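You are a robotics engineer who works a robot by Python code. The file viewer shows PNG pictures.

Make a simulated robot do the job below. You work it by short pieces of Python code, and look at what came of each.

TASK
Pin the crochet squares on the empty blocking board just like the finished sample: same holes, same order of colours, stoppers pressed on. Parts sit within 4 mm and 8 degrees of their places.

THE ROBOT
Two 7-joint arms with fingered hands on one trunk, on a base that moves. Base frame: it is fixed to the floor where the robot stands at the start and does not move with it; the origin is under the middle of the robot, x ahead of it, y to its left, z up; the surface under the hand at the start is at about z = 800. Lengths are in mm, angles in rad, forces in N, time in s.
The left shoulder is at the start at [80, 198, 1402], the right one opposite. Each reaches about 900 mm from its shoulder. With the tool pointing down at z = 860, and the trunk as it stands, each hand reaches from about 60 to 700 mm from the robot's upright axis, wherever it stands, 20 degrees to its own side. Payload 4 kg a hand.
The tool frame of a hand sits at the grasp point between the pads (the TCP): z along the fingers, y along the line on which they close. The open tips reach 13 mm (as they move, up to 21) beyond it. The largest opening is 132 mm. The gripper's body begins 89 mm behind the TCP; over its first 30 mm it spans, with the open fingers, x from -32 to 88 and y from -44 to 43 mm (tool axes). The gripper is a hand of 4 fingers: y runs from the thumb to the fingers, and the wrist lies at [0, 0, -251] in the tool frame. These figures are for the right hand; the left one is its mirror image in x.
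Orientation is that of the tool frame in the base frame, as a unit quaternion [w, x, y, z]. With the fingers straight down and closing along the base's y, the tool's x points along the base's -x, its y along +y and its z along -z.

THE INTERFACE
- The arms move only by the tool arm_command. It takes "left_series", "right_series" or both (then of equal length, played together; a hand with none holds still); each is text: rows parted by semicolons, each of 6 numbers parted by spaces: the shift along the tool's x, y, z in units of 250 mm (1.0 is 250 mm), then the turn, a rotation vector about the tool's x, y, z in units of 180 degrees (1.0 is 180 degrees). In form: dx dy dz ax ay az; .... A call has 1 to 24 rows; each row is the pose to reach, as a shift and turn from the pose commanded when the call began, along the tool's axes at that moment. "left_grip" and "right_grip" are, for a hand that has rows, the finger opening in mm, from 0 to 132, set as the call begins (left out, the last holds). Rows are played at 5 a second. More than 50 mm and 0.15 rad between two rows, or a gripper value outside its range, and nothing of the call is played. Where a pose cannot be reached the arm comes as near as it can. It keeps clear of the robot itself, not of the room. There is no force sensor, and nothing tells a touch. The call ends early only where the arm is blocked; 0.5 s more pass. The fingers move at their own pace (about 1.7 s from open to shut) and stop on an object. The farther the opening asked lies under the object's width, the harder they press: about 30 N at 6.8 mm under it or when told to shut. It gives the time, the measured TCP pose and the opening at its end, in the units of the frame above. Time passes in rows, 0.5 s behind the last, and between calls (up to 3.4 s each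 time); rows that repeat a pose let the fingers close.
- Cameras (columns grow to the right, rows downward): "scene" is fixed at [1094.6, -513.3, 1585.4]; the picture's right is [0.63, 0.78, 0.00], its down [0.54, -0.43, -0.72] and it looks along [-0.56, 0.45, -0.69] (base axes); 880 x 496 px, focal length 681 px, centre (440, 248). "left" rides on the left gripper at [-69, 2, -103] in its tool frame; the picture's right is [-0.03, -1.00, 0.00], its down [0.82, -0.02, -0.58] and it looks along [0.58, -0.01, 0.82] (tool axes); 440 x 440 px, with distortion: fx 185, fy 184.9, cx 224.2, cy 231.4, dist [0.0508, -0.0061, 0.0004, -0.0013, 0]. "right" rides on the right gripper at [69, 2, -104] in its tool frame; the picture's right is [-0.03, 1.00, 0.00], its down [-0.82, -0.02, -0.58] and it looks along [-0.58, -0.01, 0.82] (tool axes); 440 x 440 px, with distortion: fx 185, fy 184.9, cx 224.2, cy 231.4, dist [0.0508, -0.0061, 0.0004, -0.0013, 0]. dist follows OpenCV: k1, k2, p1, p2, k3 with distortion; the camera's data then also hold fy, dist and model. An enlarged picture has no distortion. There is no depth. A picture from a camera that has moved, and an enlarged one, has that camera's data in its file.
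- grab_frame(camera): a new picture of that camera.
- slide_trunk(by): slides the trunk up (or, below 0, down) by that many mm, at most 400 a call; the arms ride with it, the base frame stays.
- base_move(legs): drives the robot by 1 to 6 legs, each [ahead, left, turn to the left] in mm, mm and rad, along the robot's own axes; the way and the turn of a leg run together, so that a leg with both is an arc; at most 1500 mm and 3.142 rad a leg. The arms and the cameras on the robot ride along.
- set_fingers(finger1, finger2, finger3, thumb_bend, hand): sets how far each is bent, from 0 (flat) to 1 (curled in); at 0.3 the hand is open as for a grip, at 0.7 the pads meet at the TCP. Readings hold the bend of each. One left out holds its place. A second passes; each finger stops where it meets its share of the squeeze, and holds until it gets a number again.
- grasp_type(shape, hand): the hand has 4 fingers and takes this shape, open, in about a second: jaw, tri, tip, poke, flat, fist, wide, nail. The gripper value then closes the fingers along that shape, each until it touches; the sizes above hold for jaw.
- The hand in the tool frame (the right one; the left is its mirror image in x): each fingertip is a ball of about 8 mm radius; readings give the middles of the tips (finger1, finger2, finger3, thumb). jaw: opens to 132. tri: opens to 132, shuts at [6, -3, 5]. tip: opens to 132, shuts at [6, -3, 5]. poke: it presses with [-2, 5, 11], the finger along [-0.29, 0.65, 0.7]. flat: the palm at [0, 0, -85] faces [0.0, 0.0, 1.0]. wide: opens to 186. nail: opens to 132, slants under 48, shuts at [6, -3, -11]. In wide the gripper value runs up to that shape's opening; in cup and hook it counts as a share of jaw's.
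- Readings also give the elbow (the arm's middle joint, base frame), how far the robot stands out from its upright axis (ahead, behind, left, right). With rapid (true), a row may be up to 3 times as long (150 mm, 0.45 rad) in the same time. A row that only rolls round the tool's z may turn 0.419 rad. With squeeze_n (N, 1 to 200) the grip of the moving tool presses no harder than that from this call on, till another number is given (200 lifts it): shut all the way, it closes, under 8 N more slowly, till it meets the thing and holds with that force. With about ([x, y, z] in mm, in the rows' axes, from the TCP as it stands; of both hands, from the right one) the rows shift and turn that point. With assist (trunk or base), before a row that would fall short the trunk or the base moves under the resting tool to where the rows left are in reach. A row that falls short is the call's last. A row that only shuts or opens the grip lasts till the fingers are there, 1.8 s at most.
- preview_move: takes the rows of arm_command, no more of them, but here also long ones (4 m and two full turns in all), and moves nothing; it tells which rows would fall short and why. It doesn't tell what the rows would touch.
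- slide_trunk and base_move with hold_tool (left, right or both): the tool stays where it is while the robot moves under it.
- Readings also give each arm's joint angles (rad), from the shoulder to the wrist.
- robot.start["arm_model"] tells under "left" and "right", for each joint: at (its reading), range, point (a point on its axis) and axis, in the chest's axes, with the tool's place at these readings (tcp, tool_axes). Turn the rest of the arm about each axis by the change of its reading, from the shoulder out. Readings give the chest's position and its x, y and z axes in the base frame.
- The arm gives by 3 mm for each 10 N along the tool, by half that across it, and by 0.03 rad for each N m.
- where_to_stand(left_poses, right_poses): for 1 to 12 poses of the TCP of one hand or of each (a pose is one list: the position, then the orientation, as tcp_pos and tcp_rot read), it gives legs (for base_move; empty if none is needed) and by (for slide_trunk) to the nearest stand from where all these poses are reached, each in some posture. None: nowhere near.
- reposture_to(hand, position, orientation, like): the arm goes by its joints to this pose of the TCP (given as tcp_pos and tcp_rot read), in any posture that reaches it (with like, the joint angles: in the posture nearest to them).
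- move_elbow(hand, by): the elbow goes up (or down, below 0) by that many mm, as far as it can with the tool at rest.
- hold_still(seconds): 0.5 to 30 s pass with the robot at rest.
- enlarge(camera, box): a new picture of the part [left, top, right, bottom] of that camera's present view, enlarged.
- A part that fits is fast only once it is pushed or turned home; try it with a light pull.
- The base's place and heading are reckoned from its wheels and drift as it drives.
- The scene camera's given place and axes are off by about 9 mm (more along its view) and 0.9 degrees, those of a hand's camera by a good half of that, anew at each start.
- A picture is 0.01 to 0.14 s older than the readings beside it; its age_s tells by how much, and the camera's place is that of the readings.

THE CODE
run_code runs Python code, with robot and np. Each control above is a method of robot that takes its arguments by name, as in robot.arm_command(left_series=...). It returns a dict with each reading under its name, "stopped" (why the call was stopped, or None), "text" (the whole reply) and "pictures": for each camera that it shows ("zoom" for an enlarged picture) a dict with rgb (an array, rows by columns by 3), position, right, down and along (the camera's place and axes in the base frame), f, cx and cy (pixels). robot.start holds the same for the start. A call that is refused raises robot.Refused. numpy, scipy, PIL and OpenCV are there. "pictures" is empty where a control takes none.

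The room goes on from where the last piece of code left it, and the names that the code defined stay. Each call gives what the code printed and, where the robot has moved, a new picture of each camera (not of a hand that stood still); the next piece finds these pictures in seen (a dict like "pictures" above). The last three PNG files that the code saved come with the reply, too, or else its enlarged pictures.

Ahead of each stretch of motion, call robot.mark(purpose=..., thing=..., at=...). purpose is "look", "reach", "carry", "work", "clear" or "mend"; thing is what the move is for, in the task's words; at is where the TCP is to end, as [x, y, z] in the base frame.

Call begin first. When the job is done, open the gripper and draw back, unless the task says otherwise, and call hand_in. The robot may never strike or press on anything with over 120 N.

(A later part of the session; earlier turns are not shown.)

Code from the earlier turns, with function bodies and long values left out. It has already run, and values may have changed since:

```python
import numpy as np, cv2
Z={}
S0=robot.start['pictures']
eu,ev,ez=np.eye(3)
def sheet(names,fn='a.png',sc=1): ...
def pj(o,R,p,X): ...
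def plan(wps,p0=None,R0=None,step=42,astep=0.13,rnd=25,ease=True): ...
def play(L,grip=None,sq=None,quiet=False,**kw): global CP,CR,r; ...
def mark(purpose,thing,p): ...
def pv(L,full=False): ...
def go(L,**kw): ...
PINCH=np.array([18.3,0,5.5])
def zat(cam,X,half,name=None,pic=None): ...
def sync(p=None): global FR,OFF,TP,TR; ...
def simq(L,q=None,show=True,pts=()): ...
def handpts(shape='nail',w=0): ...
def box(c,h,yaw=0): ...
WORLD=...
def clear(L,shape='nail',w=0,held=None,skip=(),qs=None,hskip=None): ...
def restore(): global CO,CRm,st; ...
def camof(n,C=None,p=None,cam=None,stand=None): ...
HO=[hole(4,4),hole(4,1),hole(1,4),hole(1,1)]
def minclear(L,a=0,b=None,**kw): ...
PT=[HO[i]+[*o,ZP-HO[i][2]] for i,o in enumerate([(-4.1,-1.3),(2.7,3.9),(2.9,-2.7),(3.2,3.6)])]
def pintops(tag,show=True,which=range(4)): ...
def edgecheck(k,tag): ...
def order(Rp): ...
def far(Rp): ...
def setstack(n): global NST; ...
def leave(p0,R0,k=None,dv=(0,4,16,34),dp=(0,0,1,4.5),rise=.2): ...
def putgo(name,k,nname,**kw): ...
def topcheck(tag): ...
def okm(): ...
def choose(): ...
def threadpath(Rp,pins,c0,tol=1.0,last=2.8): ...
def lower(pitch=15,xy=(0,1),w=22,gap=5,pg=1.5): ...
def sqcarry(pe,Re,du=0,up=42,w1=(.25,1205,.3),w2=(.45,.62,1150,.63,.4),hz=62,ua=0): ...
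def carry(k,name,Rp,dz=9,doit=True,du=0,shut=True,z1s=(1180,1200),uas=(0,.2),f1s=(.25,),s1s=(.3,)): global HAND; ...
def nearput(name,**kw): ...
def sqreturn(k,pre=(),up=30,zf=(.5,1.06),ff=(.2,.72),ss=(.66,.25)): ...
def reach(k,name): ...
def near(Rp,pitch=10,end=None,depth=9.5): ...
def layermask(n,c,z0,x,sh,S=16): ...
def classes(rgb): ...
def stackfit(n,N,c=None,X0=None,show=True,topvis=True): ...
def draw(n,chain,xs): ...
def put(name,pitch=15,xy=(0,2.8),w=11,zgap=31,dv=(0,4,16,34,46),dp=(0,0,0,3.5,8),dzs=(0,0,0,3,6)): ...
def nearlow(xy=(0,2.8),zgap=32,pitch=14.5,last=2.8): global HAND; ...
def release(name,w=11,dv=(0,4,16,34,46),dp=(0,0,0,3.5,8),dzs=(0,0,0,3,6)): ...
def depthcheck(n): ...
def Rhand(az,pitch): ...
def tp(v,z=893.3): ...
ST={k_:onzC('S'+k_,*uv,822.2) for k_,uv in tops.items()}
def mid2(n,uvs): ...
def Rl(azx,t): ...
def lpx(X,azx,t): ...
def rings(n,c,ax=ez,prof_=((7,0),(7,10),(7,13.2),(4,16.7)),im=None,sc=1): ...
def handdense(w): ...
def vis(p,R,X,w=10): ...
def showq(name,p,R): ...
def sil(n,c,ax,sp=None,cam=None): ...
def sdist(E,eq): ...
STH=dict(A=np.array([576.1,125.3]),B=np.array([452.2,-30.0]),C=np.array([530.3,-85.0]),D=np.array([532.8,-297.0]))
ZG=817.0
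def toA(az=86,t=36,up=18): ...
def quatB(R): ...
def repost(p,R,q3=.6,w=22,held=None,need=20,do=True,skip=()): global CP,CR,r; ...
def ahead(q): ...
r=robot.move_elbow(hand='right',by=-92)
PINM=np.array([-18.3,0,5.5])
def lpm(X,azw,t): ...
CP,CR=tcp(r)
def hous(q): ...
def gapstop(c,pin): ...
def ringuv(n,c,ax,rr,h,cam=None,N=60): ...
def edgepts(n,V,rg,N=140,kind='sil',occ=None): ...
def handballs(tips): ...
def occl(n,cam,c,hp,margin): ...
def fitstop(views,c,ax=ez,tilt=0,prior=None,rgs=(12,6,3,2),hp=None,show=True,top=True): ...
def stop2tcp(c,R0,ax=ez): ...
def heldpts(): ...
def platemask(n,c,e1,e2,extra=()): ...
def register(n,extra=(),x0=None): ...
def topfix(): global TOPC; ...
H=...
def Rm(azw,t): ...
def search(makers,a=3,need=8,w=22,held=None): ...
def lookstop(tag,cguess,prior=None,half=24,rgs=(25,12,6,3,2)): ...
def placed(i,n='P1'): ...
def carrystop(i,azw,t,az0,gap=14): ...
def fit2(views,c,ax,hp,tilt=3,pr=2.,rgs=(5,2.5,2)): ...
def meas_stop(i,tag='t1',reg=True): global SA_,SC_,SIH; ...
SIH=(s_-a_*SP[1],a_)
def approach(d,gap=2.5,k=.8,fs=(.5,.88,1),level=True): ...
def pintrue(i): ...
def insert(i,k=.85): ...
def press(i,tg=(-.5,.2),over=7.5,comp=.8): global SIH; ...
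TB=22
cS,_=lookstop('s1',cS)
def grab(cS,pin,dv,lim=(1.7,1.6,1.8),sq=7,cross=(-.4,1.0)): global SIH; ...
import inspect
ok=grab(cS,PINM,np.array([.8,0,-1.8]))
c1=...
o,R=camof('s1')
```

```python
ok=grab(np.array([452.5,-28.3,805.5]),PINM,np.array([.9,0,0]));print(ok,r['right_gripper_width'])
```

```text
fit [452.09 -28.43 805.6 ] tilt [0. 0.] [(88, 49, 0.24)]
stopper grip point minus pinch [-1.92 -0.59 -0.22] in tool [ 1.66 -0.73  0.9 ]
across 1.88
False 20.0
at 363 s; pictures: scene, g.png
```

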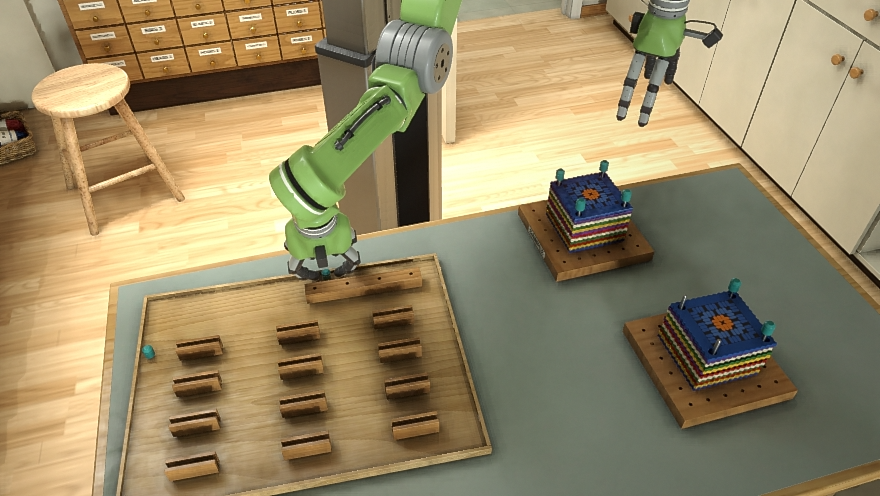

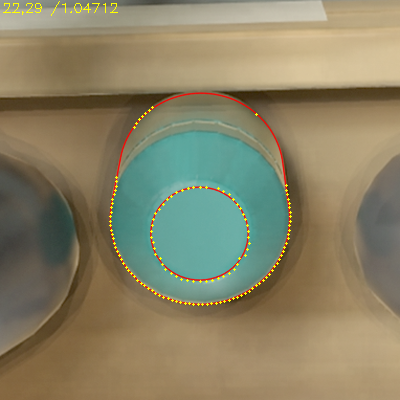

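```python
ok=grab(np.array([452.1,-28.4,805.5]),PINM,np.array([-1.3,-.3,0]));print(ok,r['right_gripper_width'])
```

```text
fit [452.51 -29.09 806.68] tilt [0. 0.] [(91, 48, 0.17)]
stopper grip point minus pinch [-0.58 -0.08  0.22] in tool [ 0.61 -0.12  0.  ]
across 0.57
[[18.0, 6.4, 3.9], [-17.9, 13.3, 5.1], [-18.7, -11.3, 5.1], [18.7, -5.8, 4.3]]
fit [452.54 -28.97 807.83] tilt [-1.4  1.5] [('sh', 72, 0.18), ('top', 41, 1.23), ('sil', 8, 0.48)]
stopper grip point minus pinch [-0.62  0.04  1.37] in tool [ 1.09  0.   -1.04]
across 0.63
True 3.5
at 365 s; pictures: scene, right, g.png
```

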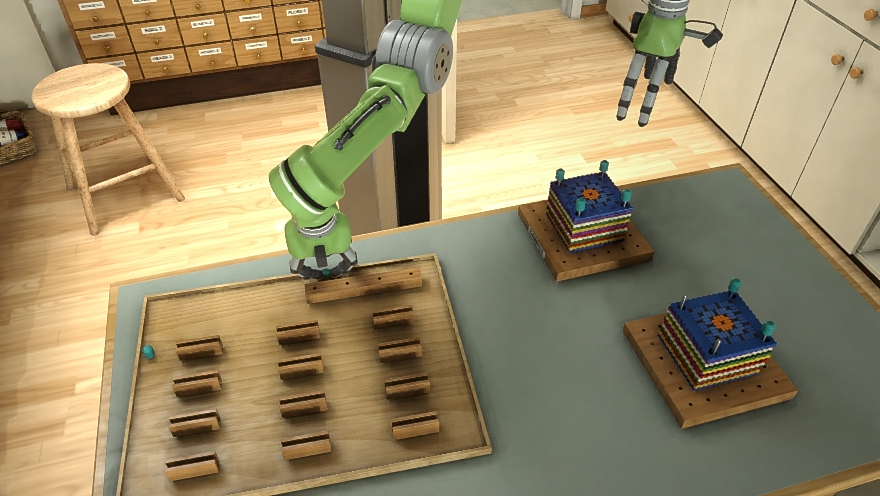

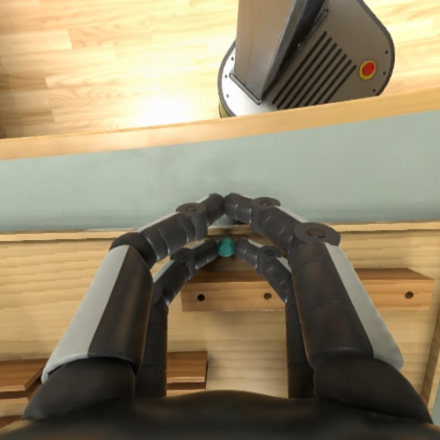

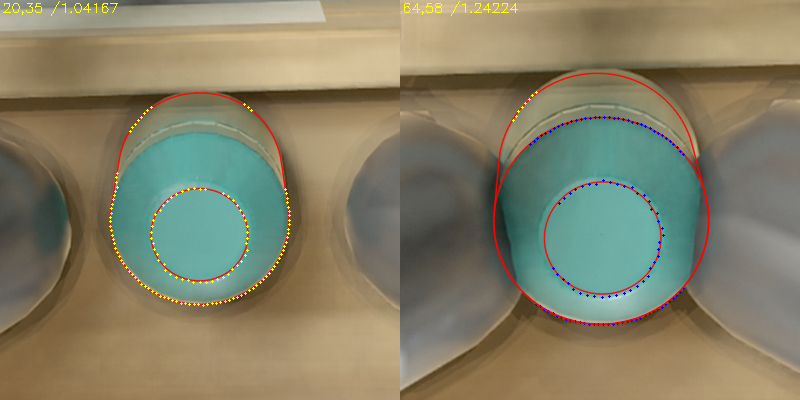

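```python
WORLD.pop('stB',None)
def inhand(tag='h1'):
    global SIH
    sync();c1=TP+TR@SIH[0];zat('right',c1+[0,0,8],24,tag,pic=FR)
    c2,a2=fit2([(tag,None)],c1,TR@SIH[1],(TP,TR),pr=.8);old=SIH;SIH=(TR.T@(c2-TP),TR.T@a2)
    print('in hand',SIH[0].round(2),SIH[1].round(3),'grip point',(SIH[0]+11.5*SIH[1]).round(2),'was',(old[0]+11.5*old[1]).round(2));sheet(fit2.ims,'g.png')
pe,Re=stop2tcp(PT[1]+[0,0,14],Rm(-76,TB))
pre=[(CP+[.8,0,7],CR)]
L=search([((z2,t2,u2),pre+plan([(CP+[4,3,36],Rm(-6,TB),18),(np.array([u2,100,z2]),Rm(-38,t2),110),(pe+[-22,-45,24],Rm(-72,TB-1),30),(pe,Re)],p0=pre[0][0],step=47)) for z2 in (895,915) for t2 in (16,21) for u2 in (610,650)],a=2,need=8,w=9,held=heldpts())
print(len(L));print(np.array([p for p,_ in L]).round(0))
mark('carry','stopper',L[-1][0])
go(L[:2]);inhand()
```

```text
(895, 16, 650) 17 (17, 'bp1', 12, 'bp1') 2.63 every row is in reach
17
[[442. -27. 837.]
 [446. -23. 861.]
 [477.  -4. 871.]
 [515.  19. 876.]
 [553.  42. 881.]
 [590.  66. 887.]
 [623.  96. 895.]
 [652. 129. 903.]
 [675. 166. 913.]
 [694. 205. 924.]
 [710. 245. 936.]
 [727. 285. 947.]
 [744. 325. 958.]
 [760. 365. 969.]
 [776. 402. 972.]
 [790. 430. 960.]
 [795. 441. 954.]]
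t 366.3 stop None cmd [446.38 -22.99 860.88] err [ 2.17 -0.94 -0.78] ang [2.63 0.3  2.71] w 3.4 q [ 1.46 -0.79  1.49  0.96  0.84 -2.6  -1.15]
fit [461.43 -26.06 838.21] tilt [0.  0.5] [('sh', 63, 0.11), ('top', 24, 0.82), ('sil', 37, 0.09)]
in hand [-20.64   0.13  14.69] [ 0.37  0.01 -0.93] grip point [-16.35   0.24   4.02] was [-16.94   0.29   4.58]
at 366 s; pictures: scene, right, g.png
```

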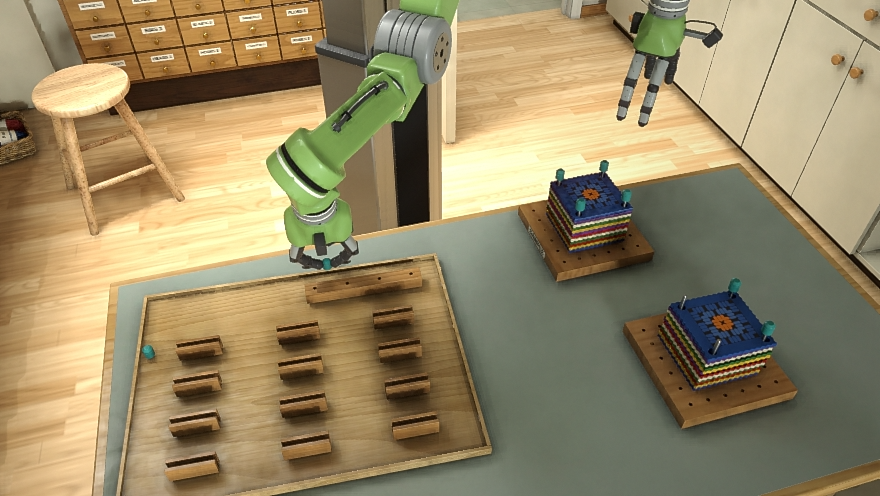

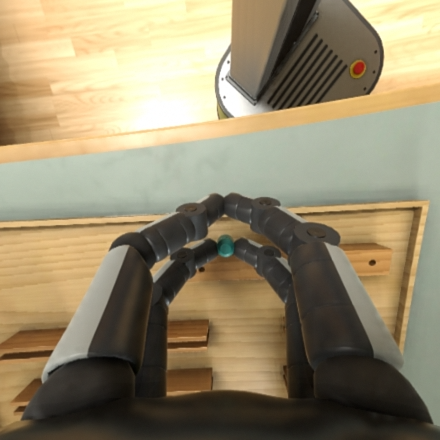

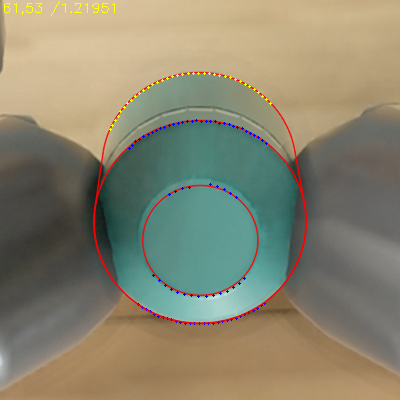

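```python
go(L[2:]);restore();d=meas_stop(1)
```

```text
t 369.7 stop None cmd [795.22 441.06 953.95] err [-2.63  0.39  0.75] ang [-0.16  4.77  6.78] w 3.4 q [ 0.46  0.45  1.12  0.05  1.01 -1.89  0.68]
register [-0.44 -1.32 -0.54  0.15] score 0.96 share 0.62
fit [795.51 429.26 933.51] tilt [-0.8 -2. ] [('sh', 62, 0.2), ('top', 29, 0.81), ('sil', 41, 0.09)]
fit [795.51 429.34 933.8 ] tilt [-0.8 -2. ] [('sh', 63, 0.24), ('top', 29, 0.79), ('sil', 41, 0.2), ('sil', 64, 0.26)]
stopper minus pin [-3.61  1.47 16.24] OFF [-3.9 -0.1  1.6] in hand [-21.07   0.01  15.24] grip point [-16.86   0.03   4.53]
at 370 s; pictures: scene, right, a.png
```

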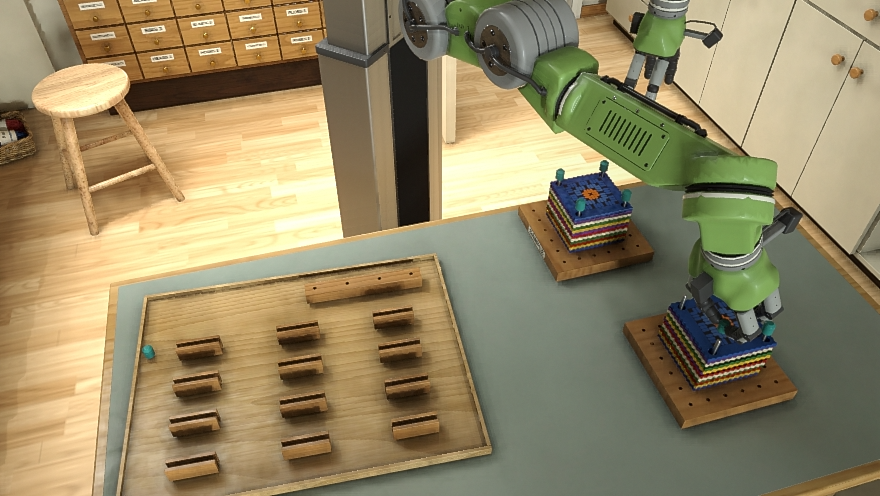

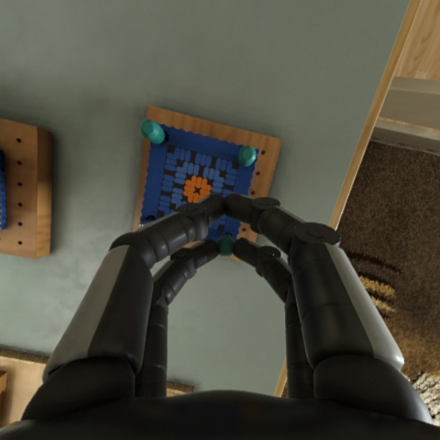

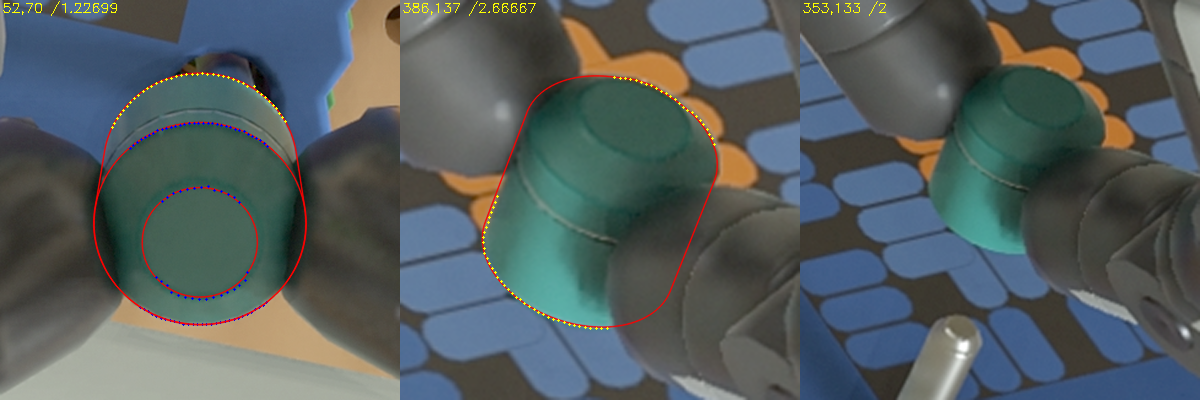

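```python
mark('carry','stopper',CP-np.r_[d[:2],d[2]-2.5]);approach(d,k=.75);d=meas_stop(1)
```

```text
register [-0.19 -1.55 -1.24  0.16] score 0.95 share 0.65
fit [799.53 428.86 917.59] tilt [-0. -0.] [('sh', 62, 0.2), ('top', 30, 0.71), ('sil', 40, 0.1)]
fit [799.5  428.98 918.07] tilt [-0.   0.1] [('sh', 62, 0.25), ('top', 30, 0.69), ('sil', 40, 0.12), ('sil', 64, 0.21)]
stopper minus pin [0.38 1.12 0.52] OFF [-2.5  0.2 -0.9] in hand [-20.99   0.1   15.38] grip point [-16.74   0.15   4.69]
at 371 s; pictures: scene, right, a.png
```

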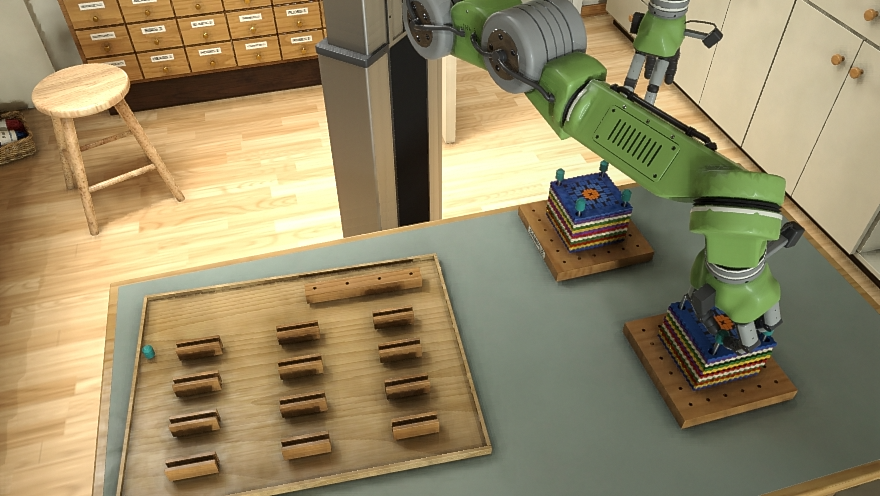

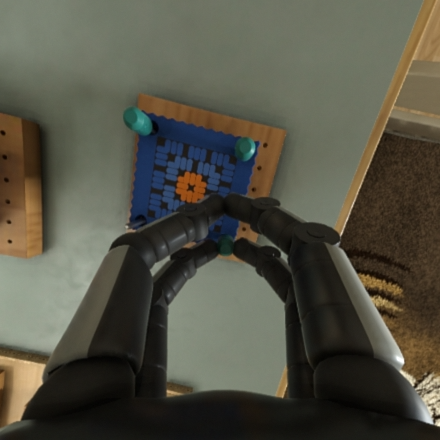

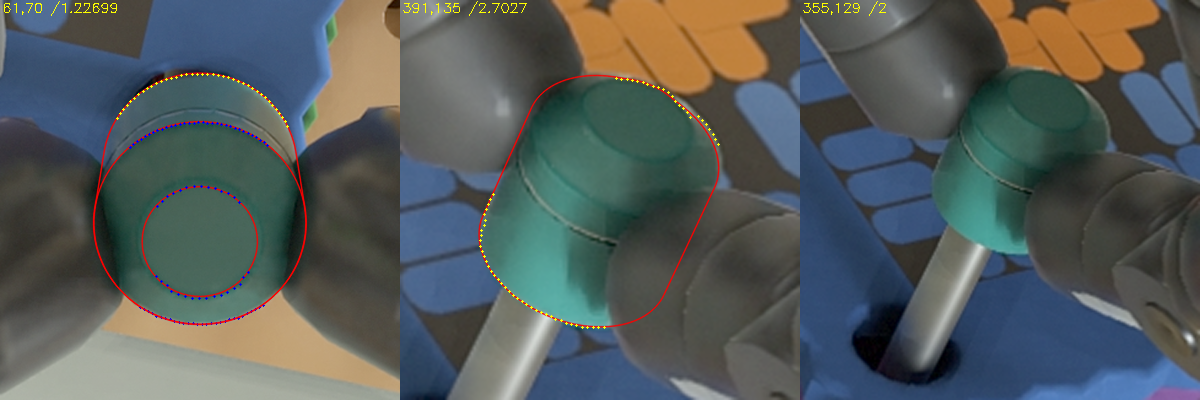

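```python
d=insert(1)
```

```text
to the pin [ 0.01  1.54 -0.08]
register [ 0.15 -1.63 -1.5   0.13] score 0.95 share 0.66
fit [799.47 428.09 913.75] tilt [-0.1  0. ] [('sh', 62, 0.22), ('top', 30, 0.71), ('sil', 39, 0.03)]
fit [799.45 428.19 914.16] tilt [-0.1  0.1] [('sh', 62, 0.22), ('top', 29, 0.84), ('sil', 39, 0.12), ('sil', 64, 0.27)]
stopper minus pin [ 0.33  0.33 -3.4 ] OFF [-2.2  0.6 -0.6] in hand [-21.03   0.1   15.45] grip point [-16.78   0.15   4.76]
at 372 s; pictures: scene, right, a.png
```

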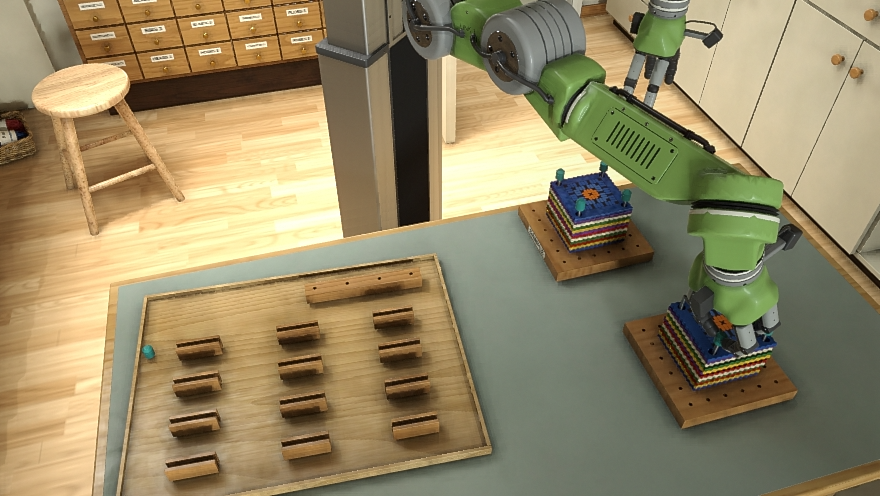

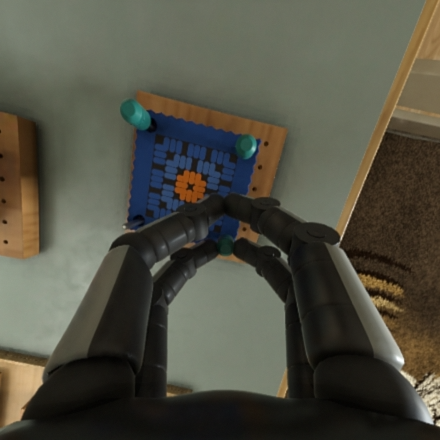

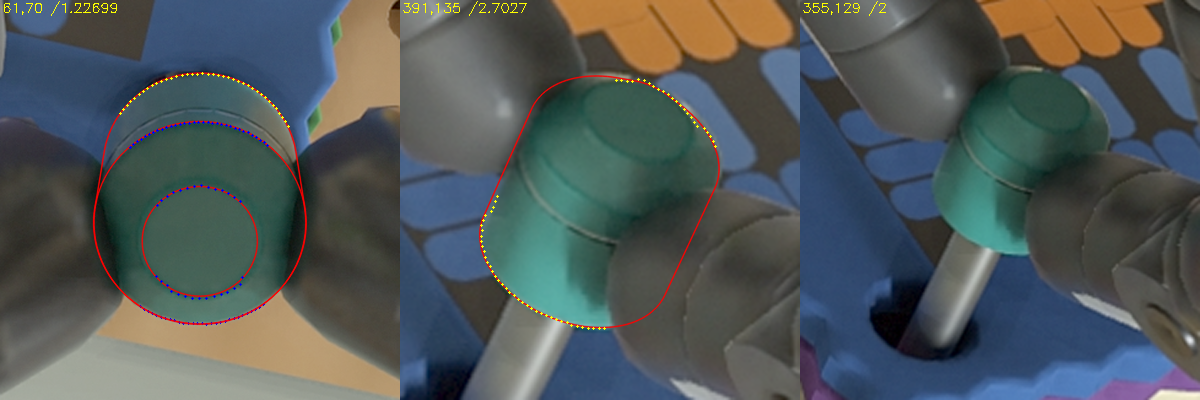

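```python
mark('work','stopper',CP-[0,0,12]);press(1,tg=(-.2,1.2))
```

```text
[-0.74 -1.87] -5.3552834918396
t 372.8 stop None cmd [797.43 438.61 922.52] err [0.02 0.33 3.78] ang [-0.24 -1.5   5.98] w 3.7 q [ 0.46  0.51  0.98  0.06  0.95 -1.83  0.64]
top square [0.6 0.3] yaw -0.5
register [ 0.04 -1.07 -2.24  0.18] score 0.93 share 0.64
fit [799.48 426.75 907.99] tilt [-0.6 -0.7] [('sh', 56, 0.06), ('top', 24, 0.91), ('sil', 35, 0.2)]
fit [799.47 426.83 908.24] tilt [-0.5 -0.7] [('sh', 56, 0.19), ('top', 25, 0.77), ('sil', 35, 0.18), ('sil', 59, 0.25)]
stopper minus pin [ 0.35 -1.03 -9.31] OFF [-1.6  0.4  2.6] in hand [-19.71   0.27  12.76] grip point [-15.61   0.24   2.01]
off nominal [ 0.56  1.71 85.69]
at 373 s; pictures: scene, right, a.png
```

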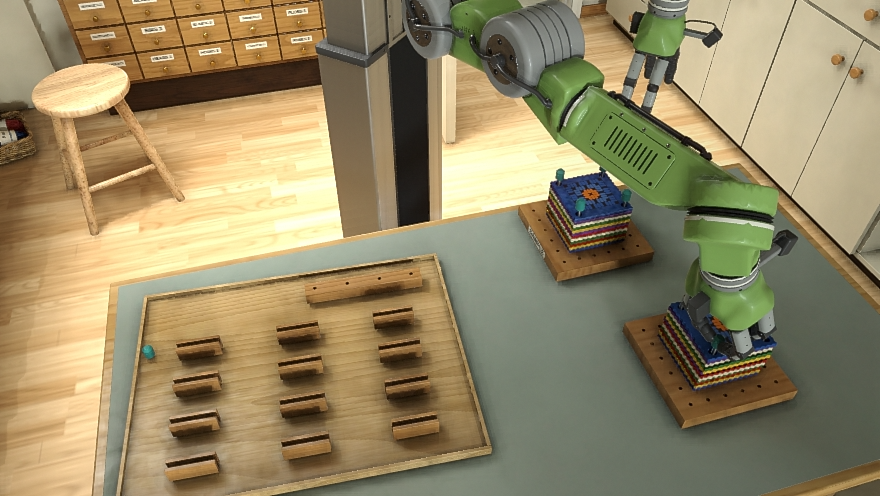

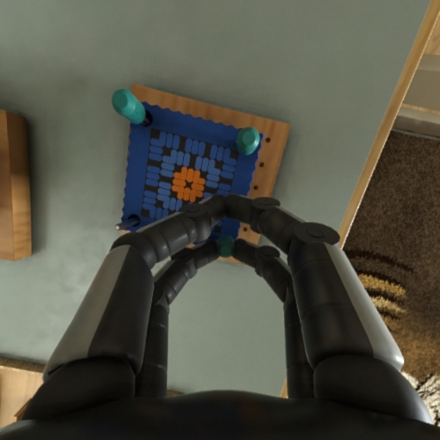

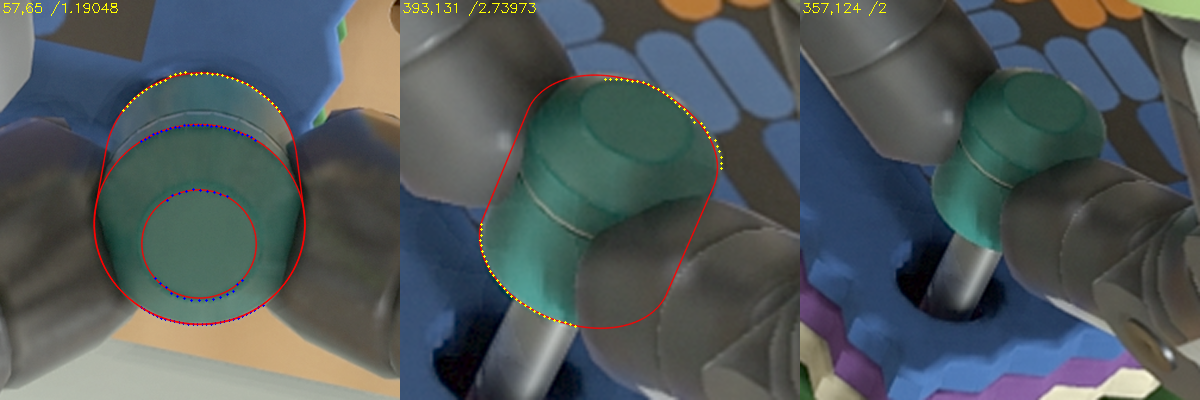

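```python
print(CP,CR.round(2),np.array(r['right_joint angles']))
```

```text
[797.43 438.61 922.52] [[-0.23  0.97 -0.08]
 [ 0.9   0.24  0.36]
 [ 0.37  0.01 -0.93]] [ 0.46  0.51  0.98  0.06  0.95 -1.83  0.64]
at 373 s; pictures: none, as the robot has not moved
```

```python
WORLD['bp1']=box([*HO[1][:2],875],[7,7,50],0)
XD=np.array([*STH['D'],ZG])
for nm,f,az,t in [('m',lpm,-94,22),('m',lpm,-94,16),('m',lpm,-80,16),('m',lpm,-110,16),('p',lpx,86,22),('p',lpx,86,30),('p',lpx,95,22),('p',lpx,86,16)]:
    p,R=f(XD+[0,0,20],az,t);p2,R2=f(XD,az,t)
    L=plan([(CP+[0,0,44],CR,20),(np.array([700,100,915.]),Rl(95,0),100),(p+[10,40,10],R,20),(p,R)],step=47)+[(p2,R2)]
    Q=np.array(simq(L,show=False))
    print(nm,az,t,len(L),Q[-1].round(2),'max q6',np.abs(Q[:,5]).max().round(2),'hous',min(hous(q)[0] for q in Q),clear([(p2,R2)],shape='jaw',w=21,skip=('stD',)),pv(L[:24])[:110])
print([ (j['range']) for j in robot.start['arm_model']['right']['joints']] if 'joints' in robot.start['arm_model']['right'] else robot.start['arm_model']['right'])
```

```text
m -94 22 20 [ 1.84  1.16 -0.21  0.33  0.74 -1.95 -0.38] max q6 2.26 hous 39 [(2, 'slotg1')] right hand would fall short: row 17, 18, 19, 20 (row 17: joint 1 at its end (1 is at the shoulder); short by 1
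m -94 16 20 [ 1.84  0.7   0.41  0.3   0.74 -2.02 -0.33] max q6 2.22 hous 42 [(1, 'slotg1')] right hand would fall short: row 18, 19, 20 (row 18: joint 1 at its end (1 is at the shoulder); short by 35.0 
m -80 16 20 [ 1.84  0.76  0.33  0.3   0.71 -2.04 -0.56] max q6 2.26 hous 42 [(-3, 'slotg1')] right hand would fall short: row 18, 19, 20 (row 18: joint 1 at its end (1 is at the shoulder); short by 20.0 
m -110 16 20 [ 1.84  0.61  0.54  0.28  0.76 -1.97 -0.07] max q6 2.18 hous 42 [(-1, 'rimR')] right hand would fall short: row 17, 18, 19, 20 (row 17: joint 1 at its end (1 is at the shoulder); short by 1
p 86 22 21 [ 1.79 -0.03  1.01  0.6   0.21 -1.52 -0.46] max q6 2.18 hous 42 [(3, 'rimR')] every row is in reach
p 86 30 21 [ 1.74 -0.15  1.04  0.68  0.05 -1.39 -0.42] max q6 2.18 hous 42 [(3, 'rimR')] every row is in reach
p 95 22 21 [ 1.81 -0.06  1.01  0.64  0.26 -1.49 -0.66] max q6 2.18 hous 42 [(0, 'rimR')] every row is in reach
p 86 16 21 [ 1.82  0.08  0.96  0.53  0.32 -1.6  -0.47] max q6 2.18 hous 42 [(3, 'rimR')] every row is in reach
{'at': [0.51452, -0.64612, 1.62036, 1.08367, 1.85843, 2.84803, -0.22689], 'range': [[-1.8675, 1.8675], [-1.15192, 2.16421], [-0.45379, 1.65806], [0.03491, 2.56563], [-2.86234, 2.86234], [-2.86234, 2.86234], [-3.00197, 3.00197]], 'point': [[78.1, -196.6, 100.4], [78.2, -196.7, 0.4], [-9.6, -147.0, -133.9], [129.0, -225.4, -198.2], [218.8, -276.1, -184.2], [378.3, -366.3, -86.8], [378.4, -366.3, -156.8]], 'axis': [[0.0013, -0.0006, -1.0], [-0.4922, -0.8705, -0.0001], [-0.4922, -0.8705, -0.0001], [-0.4922, -0.8705, -0.0001], [0.7686, -0.4346, 0.4694], [0.8447, -0.1953, -0.4983], [0.002, -0.0007, -1.0]], 'slides': [False, False, False, False, False, False, False], 'tcp': [378.8, -366.5, -338.1], 'tool_axes': [[-1.0, 0.0001, -0.002], [0.0001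, 1.0, -0.0007], [0.002, -0.0007, -1.0]]}
at 373 s; pictures: scene
```

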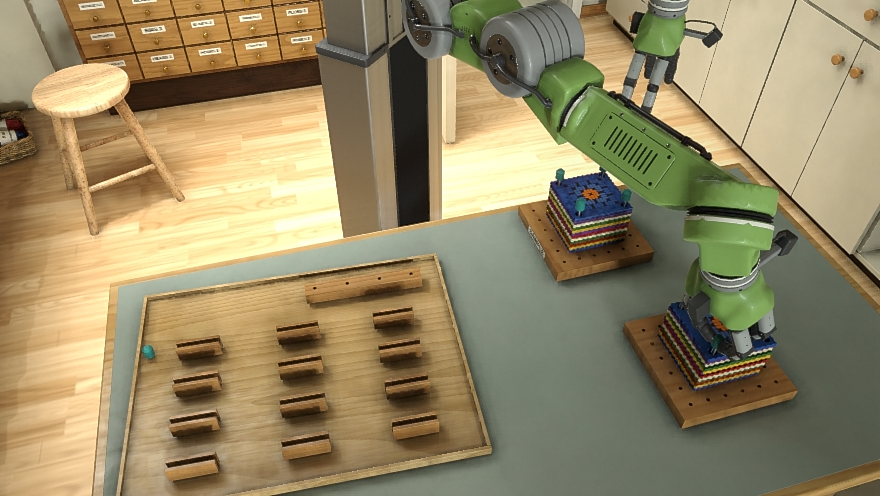

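```python
oS,_=camof(None,p=S0['scene'],cam='scene');print(oS,np.degrees(np.arctan2(*(oS-PT[3])[[1,0]])),np.degrees(np.arcsin((oS-PT[3])[2]/np.linalg.norm(oS-PT[3]))))
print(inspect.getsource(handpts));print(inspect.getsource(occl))
H=handpts('jaw',5)
def vis(p,R,X):
    S=p+H[:,:3]@R.T;dv=(oS-X)/np.linalg.norm(oS-X);t=np.maximum((S-X)@dv,0);return (np.linalg.norm(S-X-t[:,None]*dv,axis=1)-H[:,3]).min()
for t in (16,22,30):
    for az in (105,120,137,150):
        p,R=lpx(PT[3]+[0,0,13],az,t);p2,_=lpx(PT[3]+[0,0,-1],az,t)
        Q=np.array(simq(plan([(CP+[0,0,44],CR),(p,R)]),show=False))
        print(t,az,[round(vis(p,R,PT[3]+[0,0,h]),1) for h in (-6,0,4,10,16)],clear([(p2,R)],shape='jaw',w=21,skip=('bp3',)),Q[-1].round(2),hous(Q[-1]))
```

```text
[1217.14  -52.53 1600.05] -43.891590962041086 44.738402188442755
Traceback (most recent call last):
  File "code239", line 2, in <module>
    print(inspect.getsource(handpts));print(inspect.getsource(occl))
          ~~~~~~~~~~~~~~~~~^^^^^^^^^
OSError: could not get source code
at 373 s; pictures: none, as the robot has not moved
```

```python
H=handpts('jaw',5); print(H.shape)
def vis(p,R,X):
    S=p+H[:,:3]@R.T;dv=(oS-X)/np.linalg.norm(oS-X);t=np.maximum((S-X)@dv,0);return (np.linalg.norm(S-X-t[:,None]*dv,axis=1)-H[:,3]).min()
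for t in (16,22,30):
    for az in (105,120,137,150):
        p,R=lpx(PT[3]+[0,0,13],az,t);p2,_=lpx(PT[3]+[0,0,-1],az,t)
        Q=np.array(simq(plan([(CP+[0,0,44],CR),(p,R)]),show=False))
        print(t,az,[round(vis(p,R,PT[3]+[0,0,h]),1) for h in (-6,0,4,10,16)],clear([(p2,R)],shape='jaw',w=21,skip=('bp3',)),Q[-1].round(2),hous(Q[-1]))
```

```text
(62, 4)
16 105 [np.float64(-7.5), np.float64(-4.1), np.float64(-2.0), np.float64(1.0), np.float64(2.5)] [(15, 'mystack')] [ 0.15  0.25  1.32  0.06  0.48 -2.15  1.09] (121, -204)
16 120 [np.float64(-3.2), np.float64(-0.2), np.float64(2.1), np.float64(2.1), np.float64(2.8)] [(15, 'mystack')] [ 0.14  0.16  1.35  0.17  0.44 -2.11  0.81] (106, -201)
16 137 [np.float64(2.7), np.float64(4.7), np.float64(4.4), np.float64(2.8), np.float64(2.8)] [(15, 'mystack')] [ 0.14  0.06  1.37  0.31  0.42 -2.07  0.48] (89, -199)
16 150 [np.float64(-2.9), np.float64(0.6), np.float64(2.7), np.float64(2.2), np.float64(2.8)] [(15, 'mystack')] [ 0.15 -0.01  1.36  0.42  0.42 -2.03  0.23] (78, -197)
22 105 [np.float64(-5.5), np.float64(-7.3), np.float64(-4.6), np.float64(-1.0), np.float64(2.5)] [(15, 'mystack')] [ 0.1   0.31  1.24  0.06  0.42 -2.2   1.15] (131, -203)
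22 120 [np.float64(-6.4), np.float64(-2.5), np.float64(-0.6), np.float64(2.1), np.float64(2.8)] [(15, 'mystack')] [ 0.09  0.18  1.32  0.16  0.35 -2.13  0.86] (109, -200)
22 137 [np.float64(2.0), np.float64(2.9), np.float64(4.3), np.float64(2.8), np.float64(2.8)] [(15, 'mystack')] [ 0.09  0.03  1.37  0.33  0.31 -2.05  0.51] (85, -198)
22 150 [np.float64(-5.4), np.float64(-2.2), np.float64(0.3), np.float64(2.2), np.float64(2.8)] [(15, 'mystack')] [ 0.1  -0.07  1.38  0.46  0.3  -1.99  0.25] (68, -196)
30 105 [np.float64(-1.9), np.float64(-5.1), np.float64(-6.2), np.float64(-4.8), np.float64(-1.0)] [(15, 'mystack')] [ 0.05  0.41  1.1   0.06  0.35 -2.27  1.24] (146, -201)
30 120 [np.float64(-4.4), np.float64(-6.4), np.float64(-4.3), np.float64(-0.6), np.float64(2.5)] [(15, 'mystack')] [ 0.03  0.22  1.26  0.14  0.23 -2.15  0.92] (116, -199)
30 137 [np.float64(2.9), np.float64(2.0), np.float64(2.3), np.float64(2.8), np.float64(2.8)] [(15, 'mystack')] [ 0.02  0.01  1.35  0.35  0.16 -2.04  0.56] (81, -198)
30 150 [np.float64(-3.7), np.float64(-5.2), np.float64(-3.7), np.float64(-0.1), np.float64(2.8)] [(15, 'mystack')] [ 0.03 -0.13  1.38  0.5   0.13 -1.94  0.28] (58, -197)
at 373 s; pictures: none, as the robot has not moved
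```

```python
TD=20
P0=CP+[0,0,3.5]
ph,Rh=lpx(XD+[0,0,20],86,TD)
pre=[(P0,CR),(P0+[0,0,9],CR)]
go_=[]
for z2 in (905,925):
  for u2 in (660,700):
    for t2 in (0,8):
        go_.append(((z2,u2,t2),pre+plan([(P0+[0,0,46],CR,22),(np.array([u2,110,z2]),Rl(96,t2),140),(ph+[14,50,22],Rl(87,TD-1),35),(ph,Rh)],p0=pre[-1][0],step=48)))
L=search(go_,a=4,need=8,w=21);print(len(L));print(np.array([p for p,_ in L]).round(0));print(clear(L[:6],shape='jaw',w=21,skip=('bp1',)))
mark('clear','stopper',P0+[0,0,46])
go([(P0,CR)]);print(r['right_fingertips'])
```

```text
(905, 660, 0) 21 (10, 'stD') 2.25 every row is in reach
21
[[ 797.  439.  926.]
 [ 797.  439.  935.]
 [ 797.  437.  961.]
 [ 780.  398.  964.]
 [ 762.  355.  955.]
 [ 744.  312.  946.]
 [ 726.  268.  937.]
 [ 708.  225.  929.]
 [ 691.  182.  920.]
 [ 674.  138.  913.]
 [ 658.   94.  906.]
 [ 642.   49.  900.]
 [ 628.    4.  895.]
 [ 614.  -41.  891.]
 [ 600.  -87.  887.]
 [ 586. -132.  883.]
 [ 572. -177.  878.]
 [ 558. -223.  874.]
 [ 544. -268.  867.]
 [ 535. -300.  854.]
 [ 532. -312.  848.]]
[(12, 'mystack'), (21, 'mystack'), (45, 'bp0'), (50, 'bp3'), (58, 'bp3'), (87, 'mystack')]
t 373.5 stop None cmd [797.43 438.61 926.02] err [-1.07  0.09  0.38] ang [-0.24 -1.5   5.98] w 3.7 q [ 0.46  0.5   1.    0.06  0.95 -1.84  0.64]
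[[17.7, 5.3, 3.2], [-18.8, 11.0, 4.1], [-18.3, -10.7, 3.9], [18.6, -4.2, 2.9]]
at 373 s; pictures: scene
```

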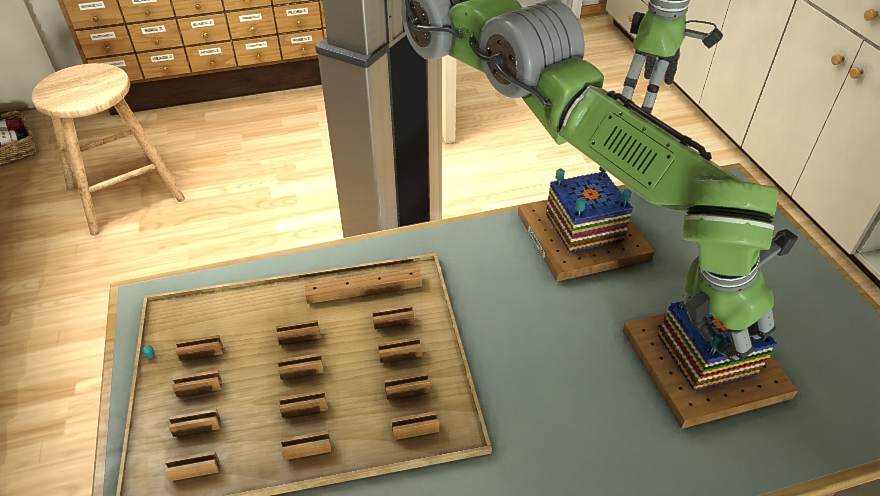

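```python
print(minclear(L,2,6,shape='jaw',w=21))
go(L[:3],grip=21,sq=7);print(r['right_fingertips'])
pintops('P1',which=[1]) if False else None
mark('reach','stopper',ph-[0,0,20]);go(L[3:]);restore()
cD,_=lookstop('s1',np.array([*STH['D'],805.7]));d=gapstop(cD,PINCH);sheet(fitstop.ims,'g.png')
```

```text
(4, 'bp1')
t 375.2 stop None cmd [796.95 437.48 961.05] err [-2.37 -0.5  -0.85] ang [-0.24 -1.5   5.98] w 21.2 q [ 0.46  0.5   1.09  0.02  0.99 -1.92  0.7 ]
[[17.8, 18.6, 4.9], [-17.7, 19.6, 5.1], [-18.1, -19.1, 5.5], [18.0, -17.4, 5.0]]
t 379.4 stop None cmd [ 531.73 -312.28  848.43] err [-1.29 -1.94 -1.33] ang [ 0.22 -3.47 -3.18] w 21.2 q [ 1.8  -0.01  1.04  0.6   0.27 -1.61 -0.45]
fit [ 533.26 -297.4   806.75] tilt [0. 0.] [(120, 47, 0.17)]
stopper grip point minus pinch [  2.02   1.26 -17.01] in tool [ 7.13  1.89 15.51]
at 379 s; pictures: scene, right, g.png
```

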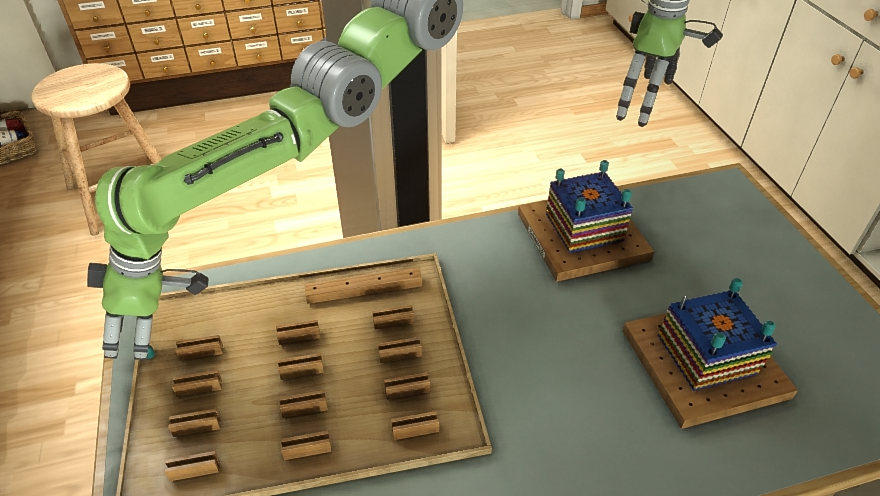

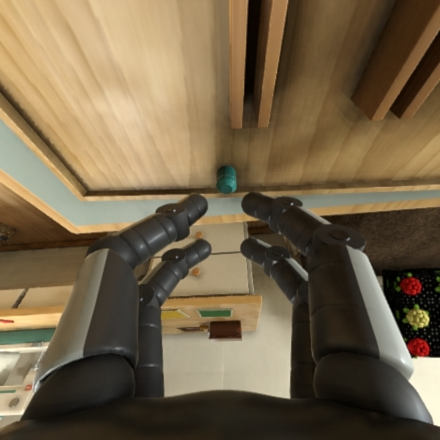

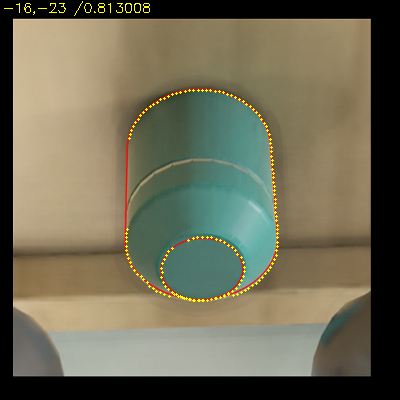

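```python
e=np.r_[d[:2]*.8,d[2]+1.5];go([(CP+e*[.7,.7,.4],CR),(CP+e*[1,1,.85],CR),(CP+e,CR)])
cs=[]
for k in range(3):
    cD,_=lookstop('s1',cD,rgs=(8,4,2));d=gapstop(cD,PINCH);cs.append(d)
print(np.mean(cs,0));zat('scene',ST['D']-[0,0,5],41,'s1s')
sheet(fitstop.ims,'g.png');from PIL import Image
Image.fromarray(Z['s1s']['rgb']).save('b.png')
```

```text
t 380.3 stop None cmd [ 533.35 -311.27  832.92] err [-0.2  -1.92 -0.12] ang [ 0.22 -3.47 -3.18] w 21.2 q [ 1.79  0.01  1.    0.59  0.25 -1.56 -0.45]
fit [ 532.53 -298.03  806.63] tilt [-0.  0.] [(102, 50, 0.22)]
stopper grip point minus pinch [-0.35  0.27 -2.76] in tool [ 1.17 -0.38  2.51]
fit [ 532.55 -297.96  806.74] tilt [0. 0.] [(104, 49, 0.04)]
stopper grip point minus pinch [-0.33  0.34 -2.65] in tool [ 1.2  -0.36  2.38]
fit [ 532.55 -297.93  806.77] tilt [-0.  0.] [(104, 49, 0.22)]
stopper grip point minus pinch [-0.33  0.37 -2.62] in tool [ 1.22 -0.36  2.34]
[-0.34  0.32 -2.68]
at 380 s; pictures: scene, right, g.png, b.png
```

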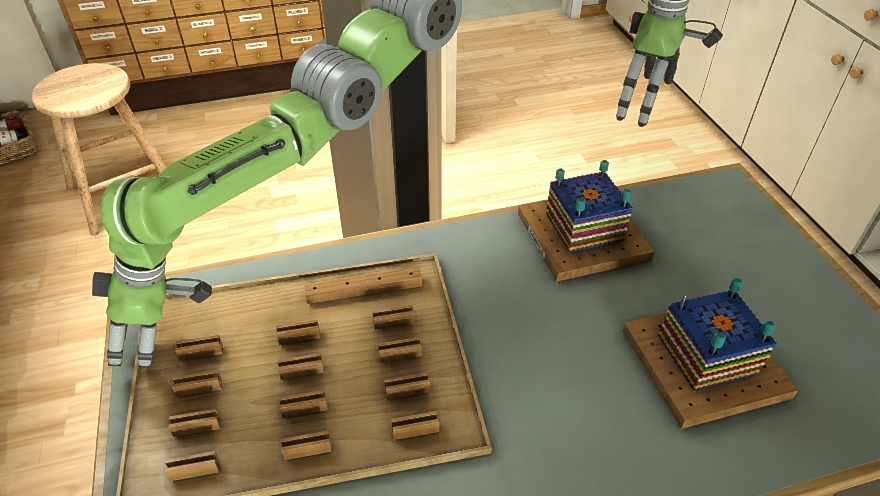

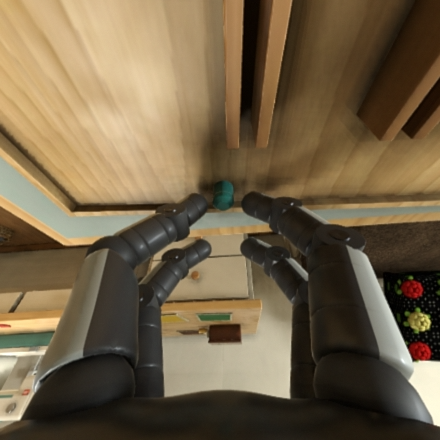

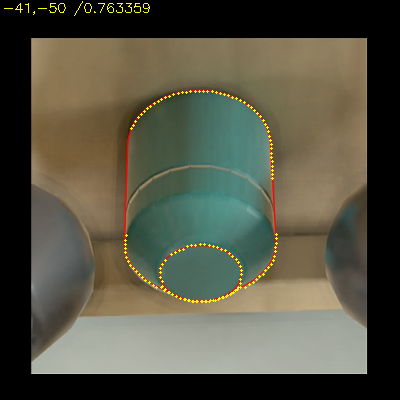

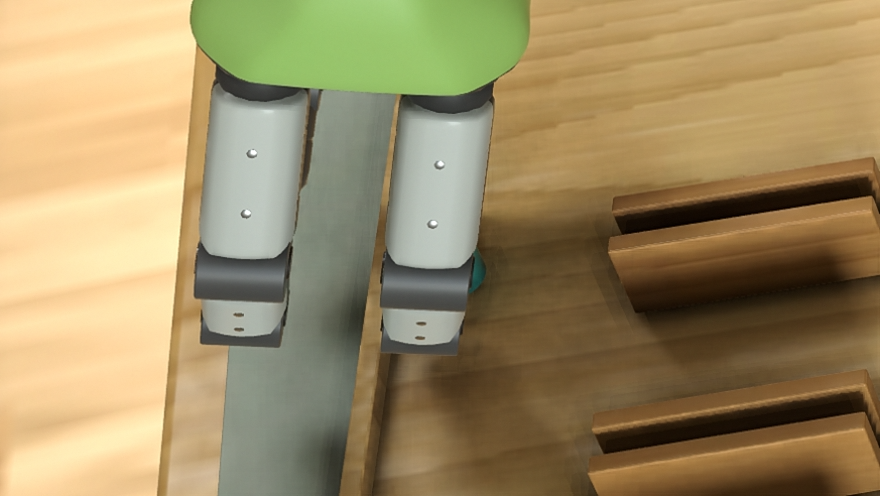

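```python
sync();Xp=TP+TR@PINCH;zat('right',Xp,42,'f1',pic=FR);o,R=camof('f1');im=Z['f1']['rgb'].copy();im=(255*(im/255.)**.6).astype(np.uint8);im=cv2.resize(im,None,fx=2.5,fy=2.5,interpolation=cv2.INTER_CUBIC)
tips=np.array(r['right_fingertips']);print(tips)
for k in (0,3):
    C_=TP+TR@tips[k];dd=(C_-o)/np.linalg.norm(C_-o);e1=np.cross(dd,ez);e1/=np.linalg.norm(e1);e2=np.cross(dd,e1);a=np.linspace(0,6.283,80)[:,None]
    V=pj(o,R,Z['f1'],C_+8*(np.cos(a)*e1+np.sin(a)*e2))
    for q in V: cv2.circle(im,tuple(np.round((q+.5)*2.5-.5).astype(int).tolist()),1,(255,0,0),-1)
Image.fromarray(im).save('b.png');print(Z['f1']['f']/np.linalg.norm(Xp-o)*2.5,'px/mm')
```

```text
[[ 17.8  18.6   4.9]
 [-17.7  19.6   5.1]
 [-18.1 -19.1   5.5]
 [ 18.  -17.4   5. ]]
20.123962519699155 px/mm
at 380 s; pictures: b.png
```

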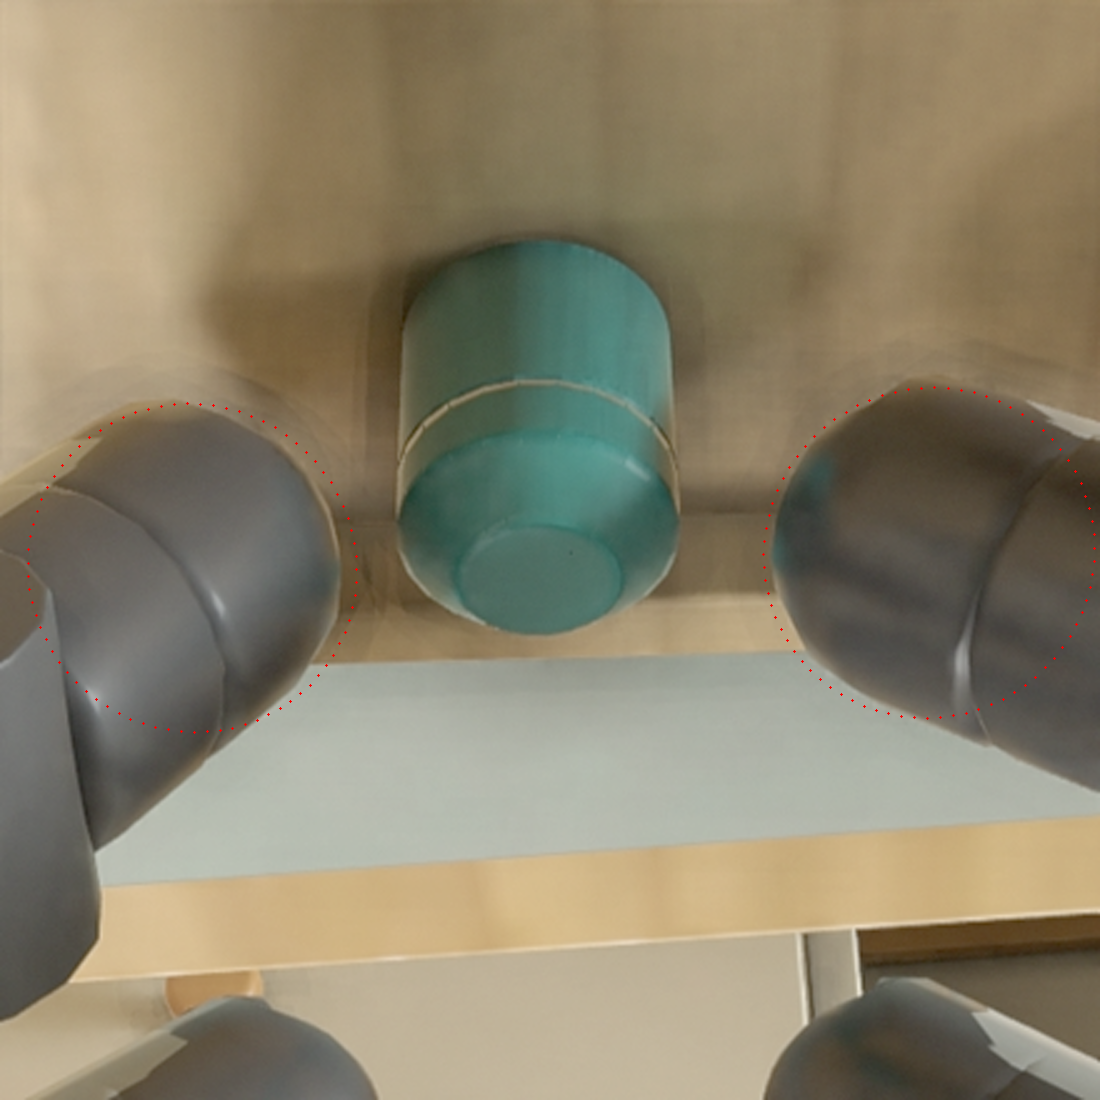

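```python
def grab2(cS,dv,sq=7):
    global SIH
    if dv is not None: go([(CP+dv,CR)],quiet=True)
    D_=[]
    for k in range(3):
        c1,_=lookstop('s1',cS,half=28,rgs=(8,4,2));D_.append(gapstop(c1,PINCH))
    d=np.mean(D_,0);ims=fitstop.ims;xh=CR[:,2]*[1,1,0];xh/=np.linalg.norm(xh);print('across',(d@xh).round(2),d.round(2))
    if (np.abs(d)<(1.7,1.6,1.6)).all() and -.45<d@xh<.65:
        SIH=(TR.T@(c1-TP),TR.T@ez);play([(CP,CR)]*2,grip=0,sq=sq,quiet=True);print(r['right_fingertips']);inhand2();sheet(ims+fitstop.ims,'g.png');return True
    sheet(ims,'g.png');return False
def inhand2(tag='h1'):
    global SIH
    sync();c1=TP+TR@SIH[0];zat('right',c1+TR@SIH[1]*9,28,tag,pic=FR);old=SIH
    c2,a2=fitstop([(tag,None)],c1,TR@SIH[1],tilt=6,rgs=(10,5,3,2),hp=(TP,TR));SIH=(TR.T@(c2-TP),TR.T@a2)
    print('in hand',SIH[0].round(2),SIH[1].round(3),'grip point',(SIH[0]+11.5*SIH[1]).round(2),'was',(old[0]+11.5*old[1]).round(2));sheet(fitstop.ims,'g.png')
print(grab2(cD,np.array([-.6,.4,-2.2])))
```

```text
fit [ 531.81 -297.07  806.59] tilt [-0.  0.] [(102, 50, 0.18)]
stopper grip point minus pinch [ 1.16 -0.25 -0.62] in tool [0.06 1.18 0.65]
fit [ 531.81 -297.07  806.59] tilt [-0.  0.] [(101, 50, 0.19)]
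stopper grip point minus pinch [ 1.16 -0.25 -0.63] in tool [0.06 1.18 0.65]
fit [ 531.81 -297.05  806.6 ] tilt [-0.  0.] [(101, 50, 0.18)]
stopper grip point minus pinch [ 1.16 -0.24 -0.61] in tool [0.07 1.18 0.63]
across 0.17 [ 1.16 -0.25 -0.62]
[[17.4, 14.2, 4.6], [-17.3, 5.6, 4.6], [-17.4, -7.3, 4.9], [18.2, -13.1, 5.0]]
fit [ 531.59 -296.72  807.23] tilt [-1.2  1. ] [(77, 49, 0.18)]
in hand [22.35  0.9  16.23] [-0.33 -0.02 -0.94] grip point [18.6   0.67  5.36] was [18.37  1.18  6.13]
True
at 382 s; pictures: scene, right, g.png
```

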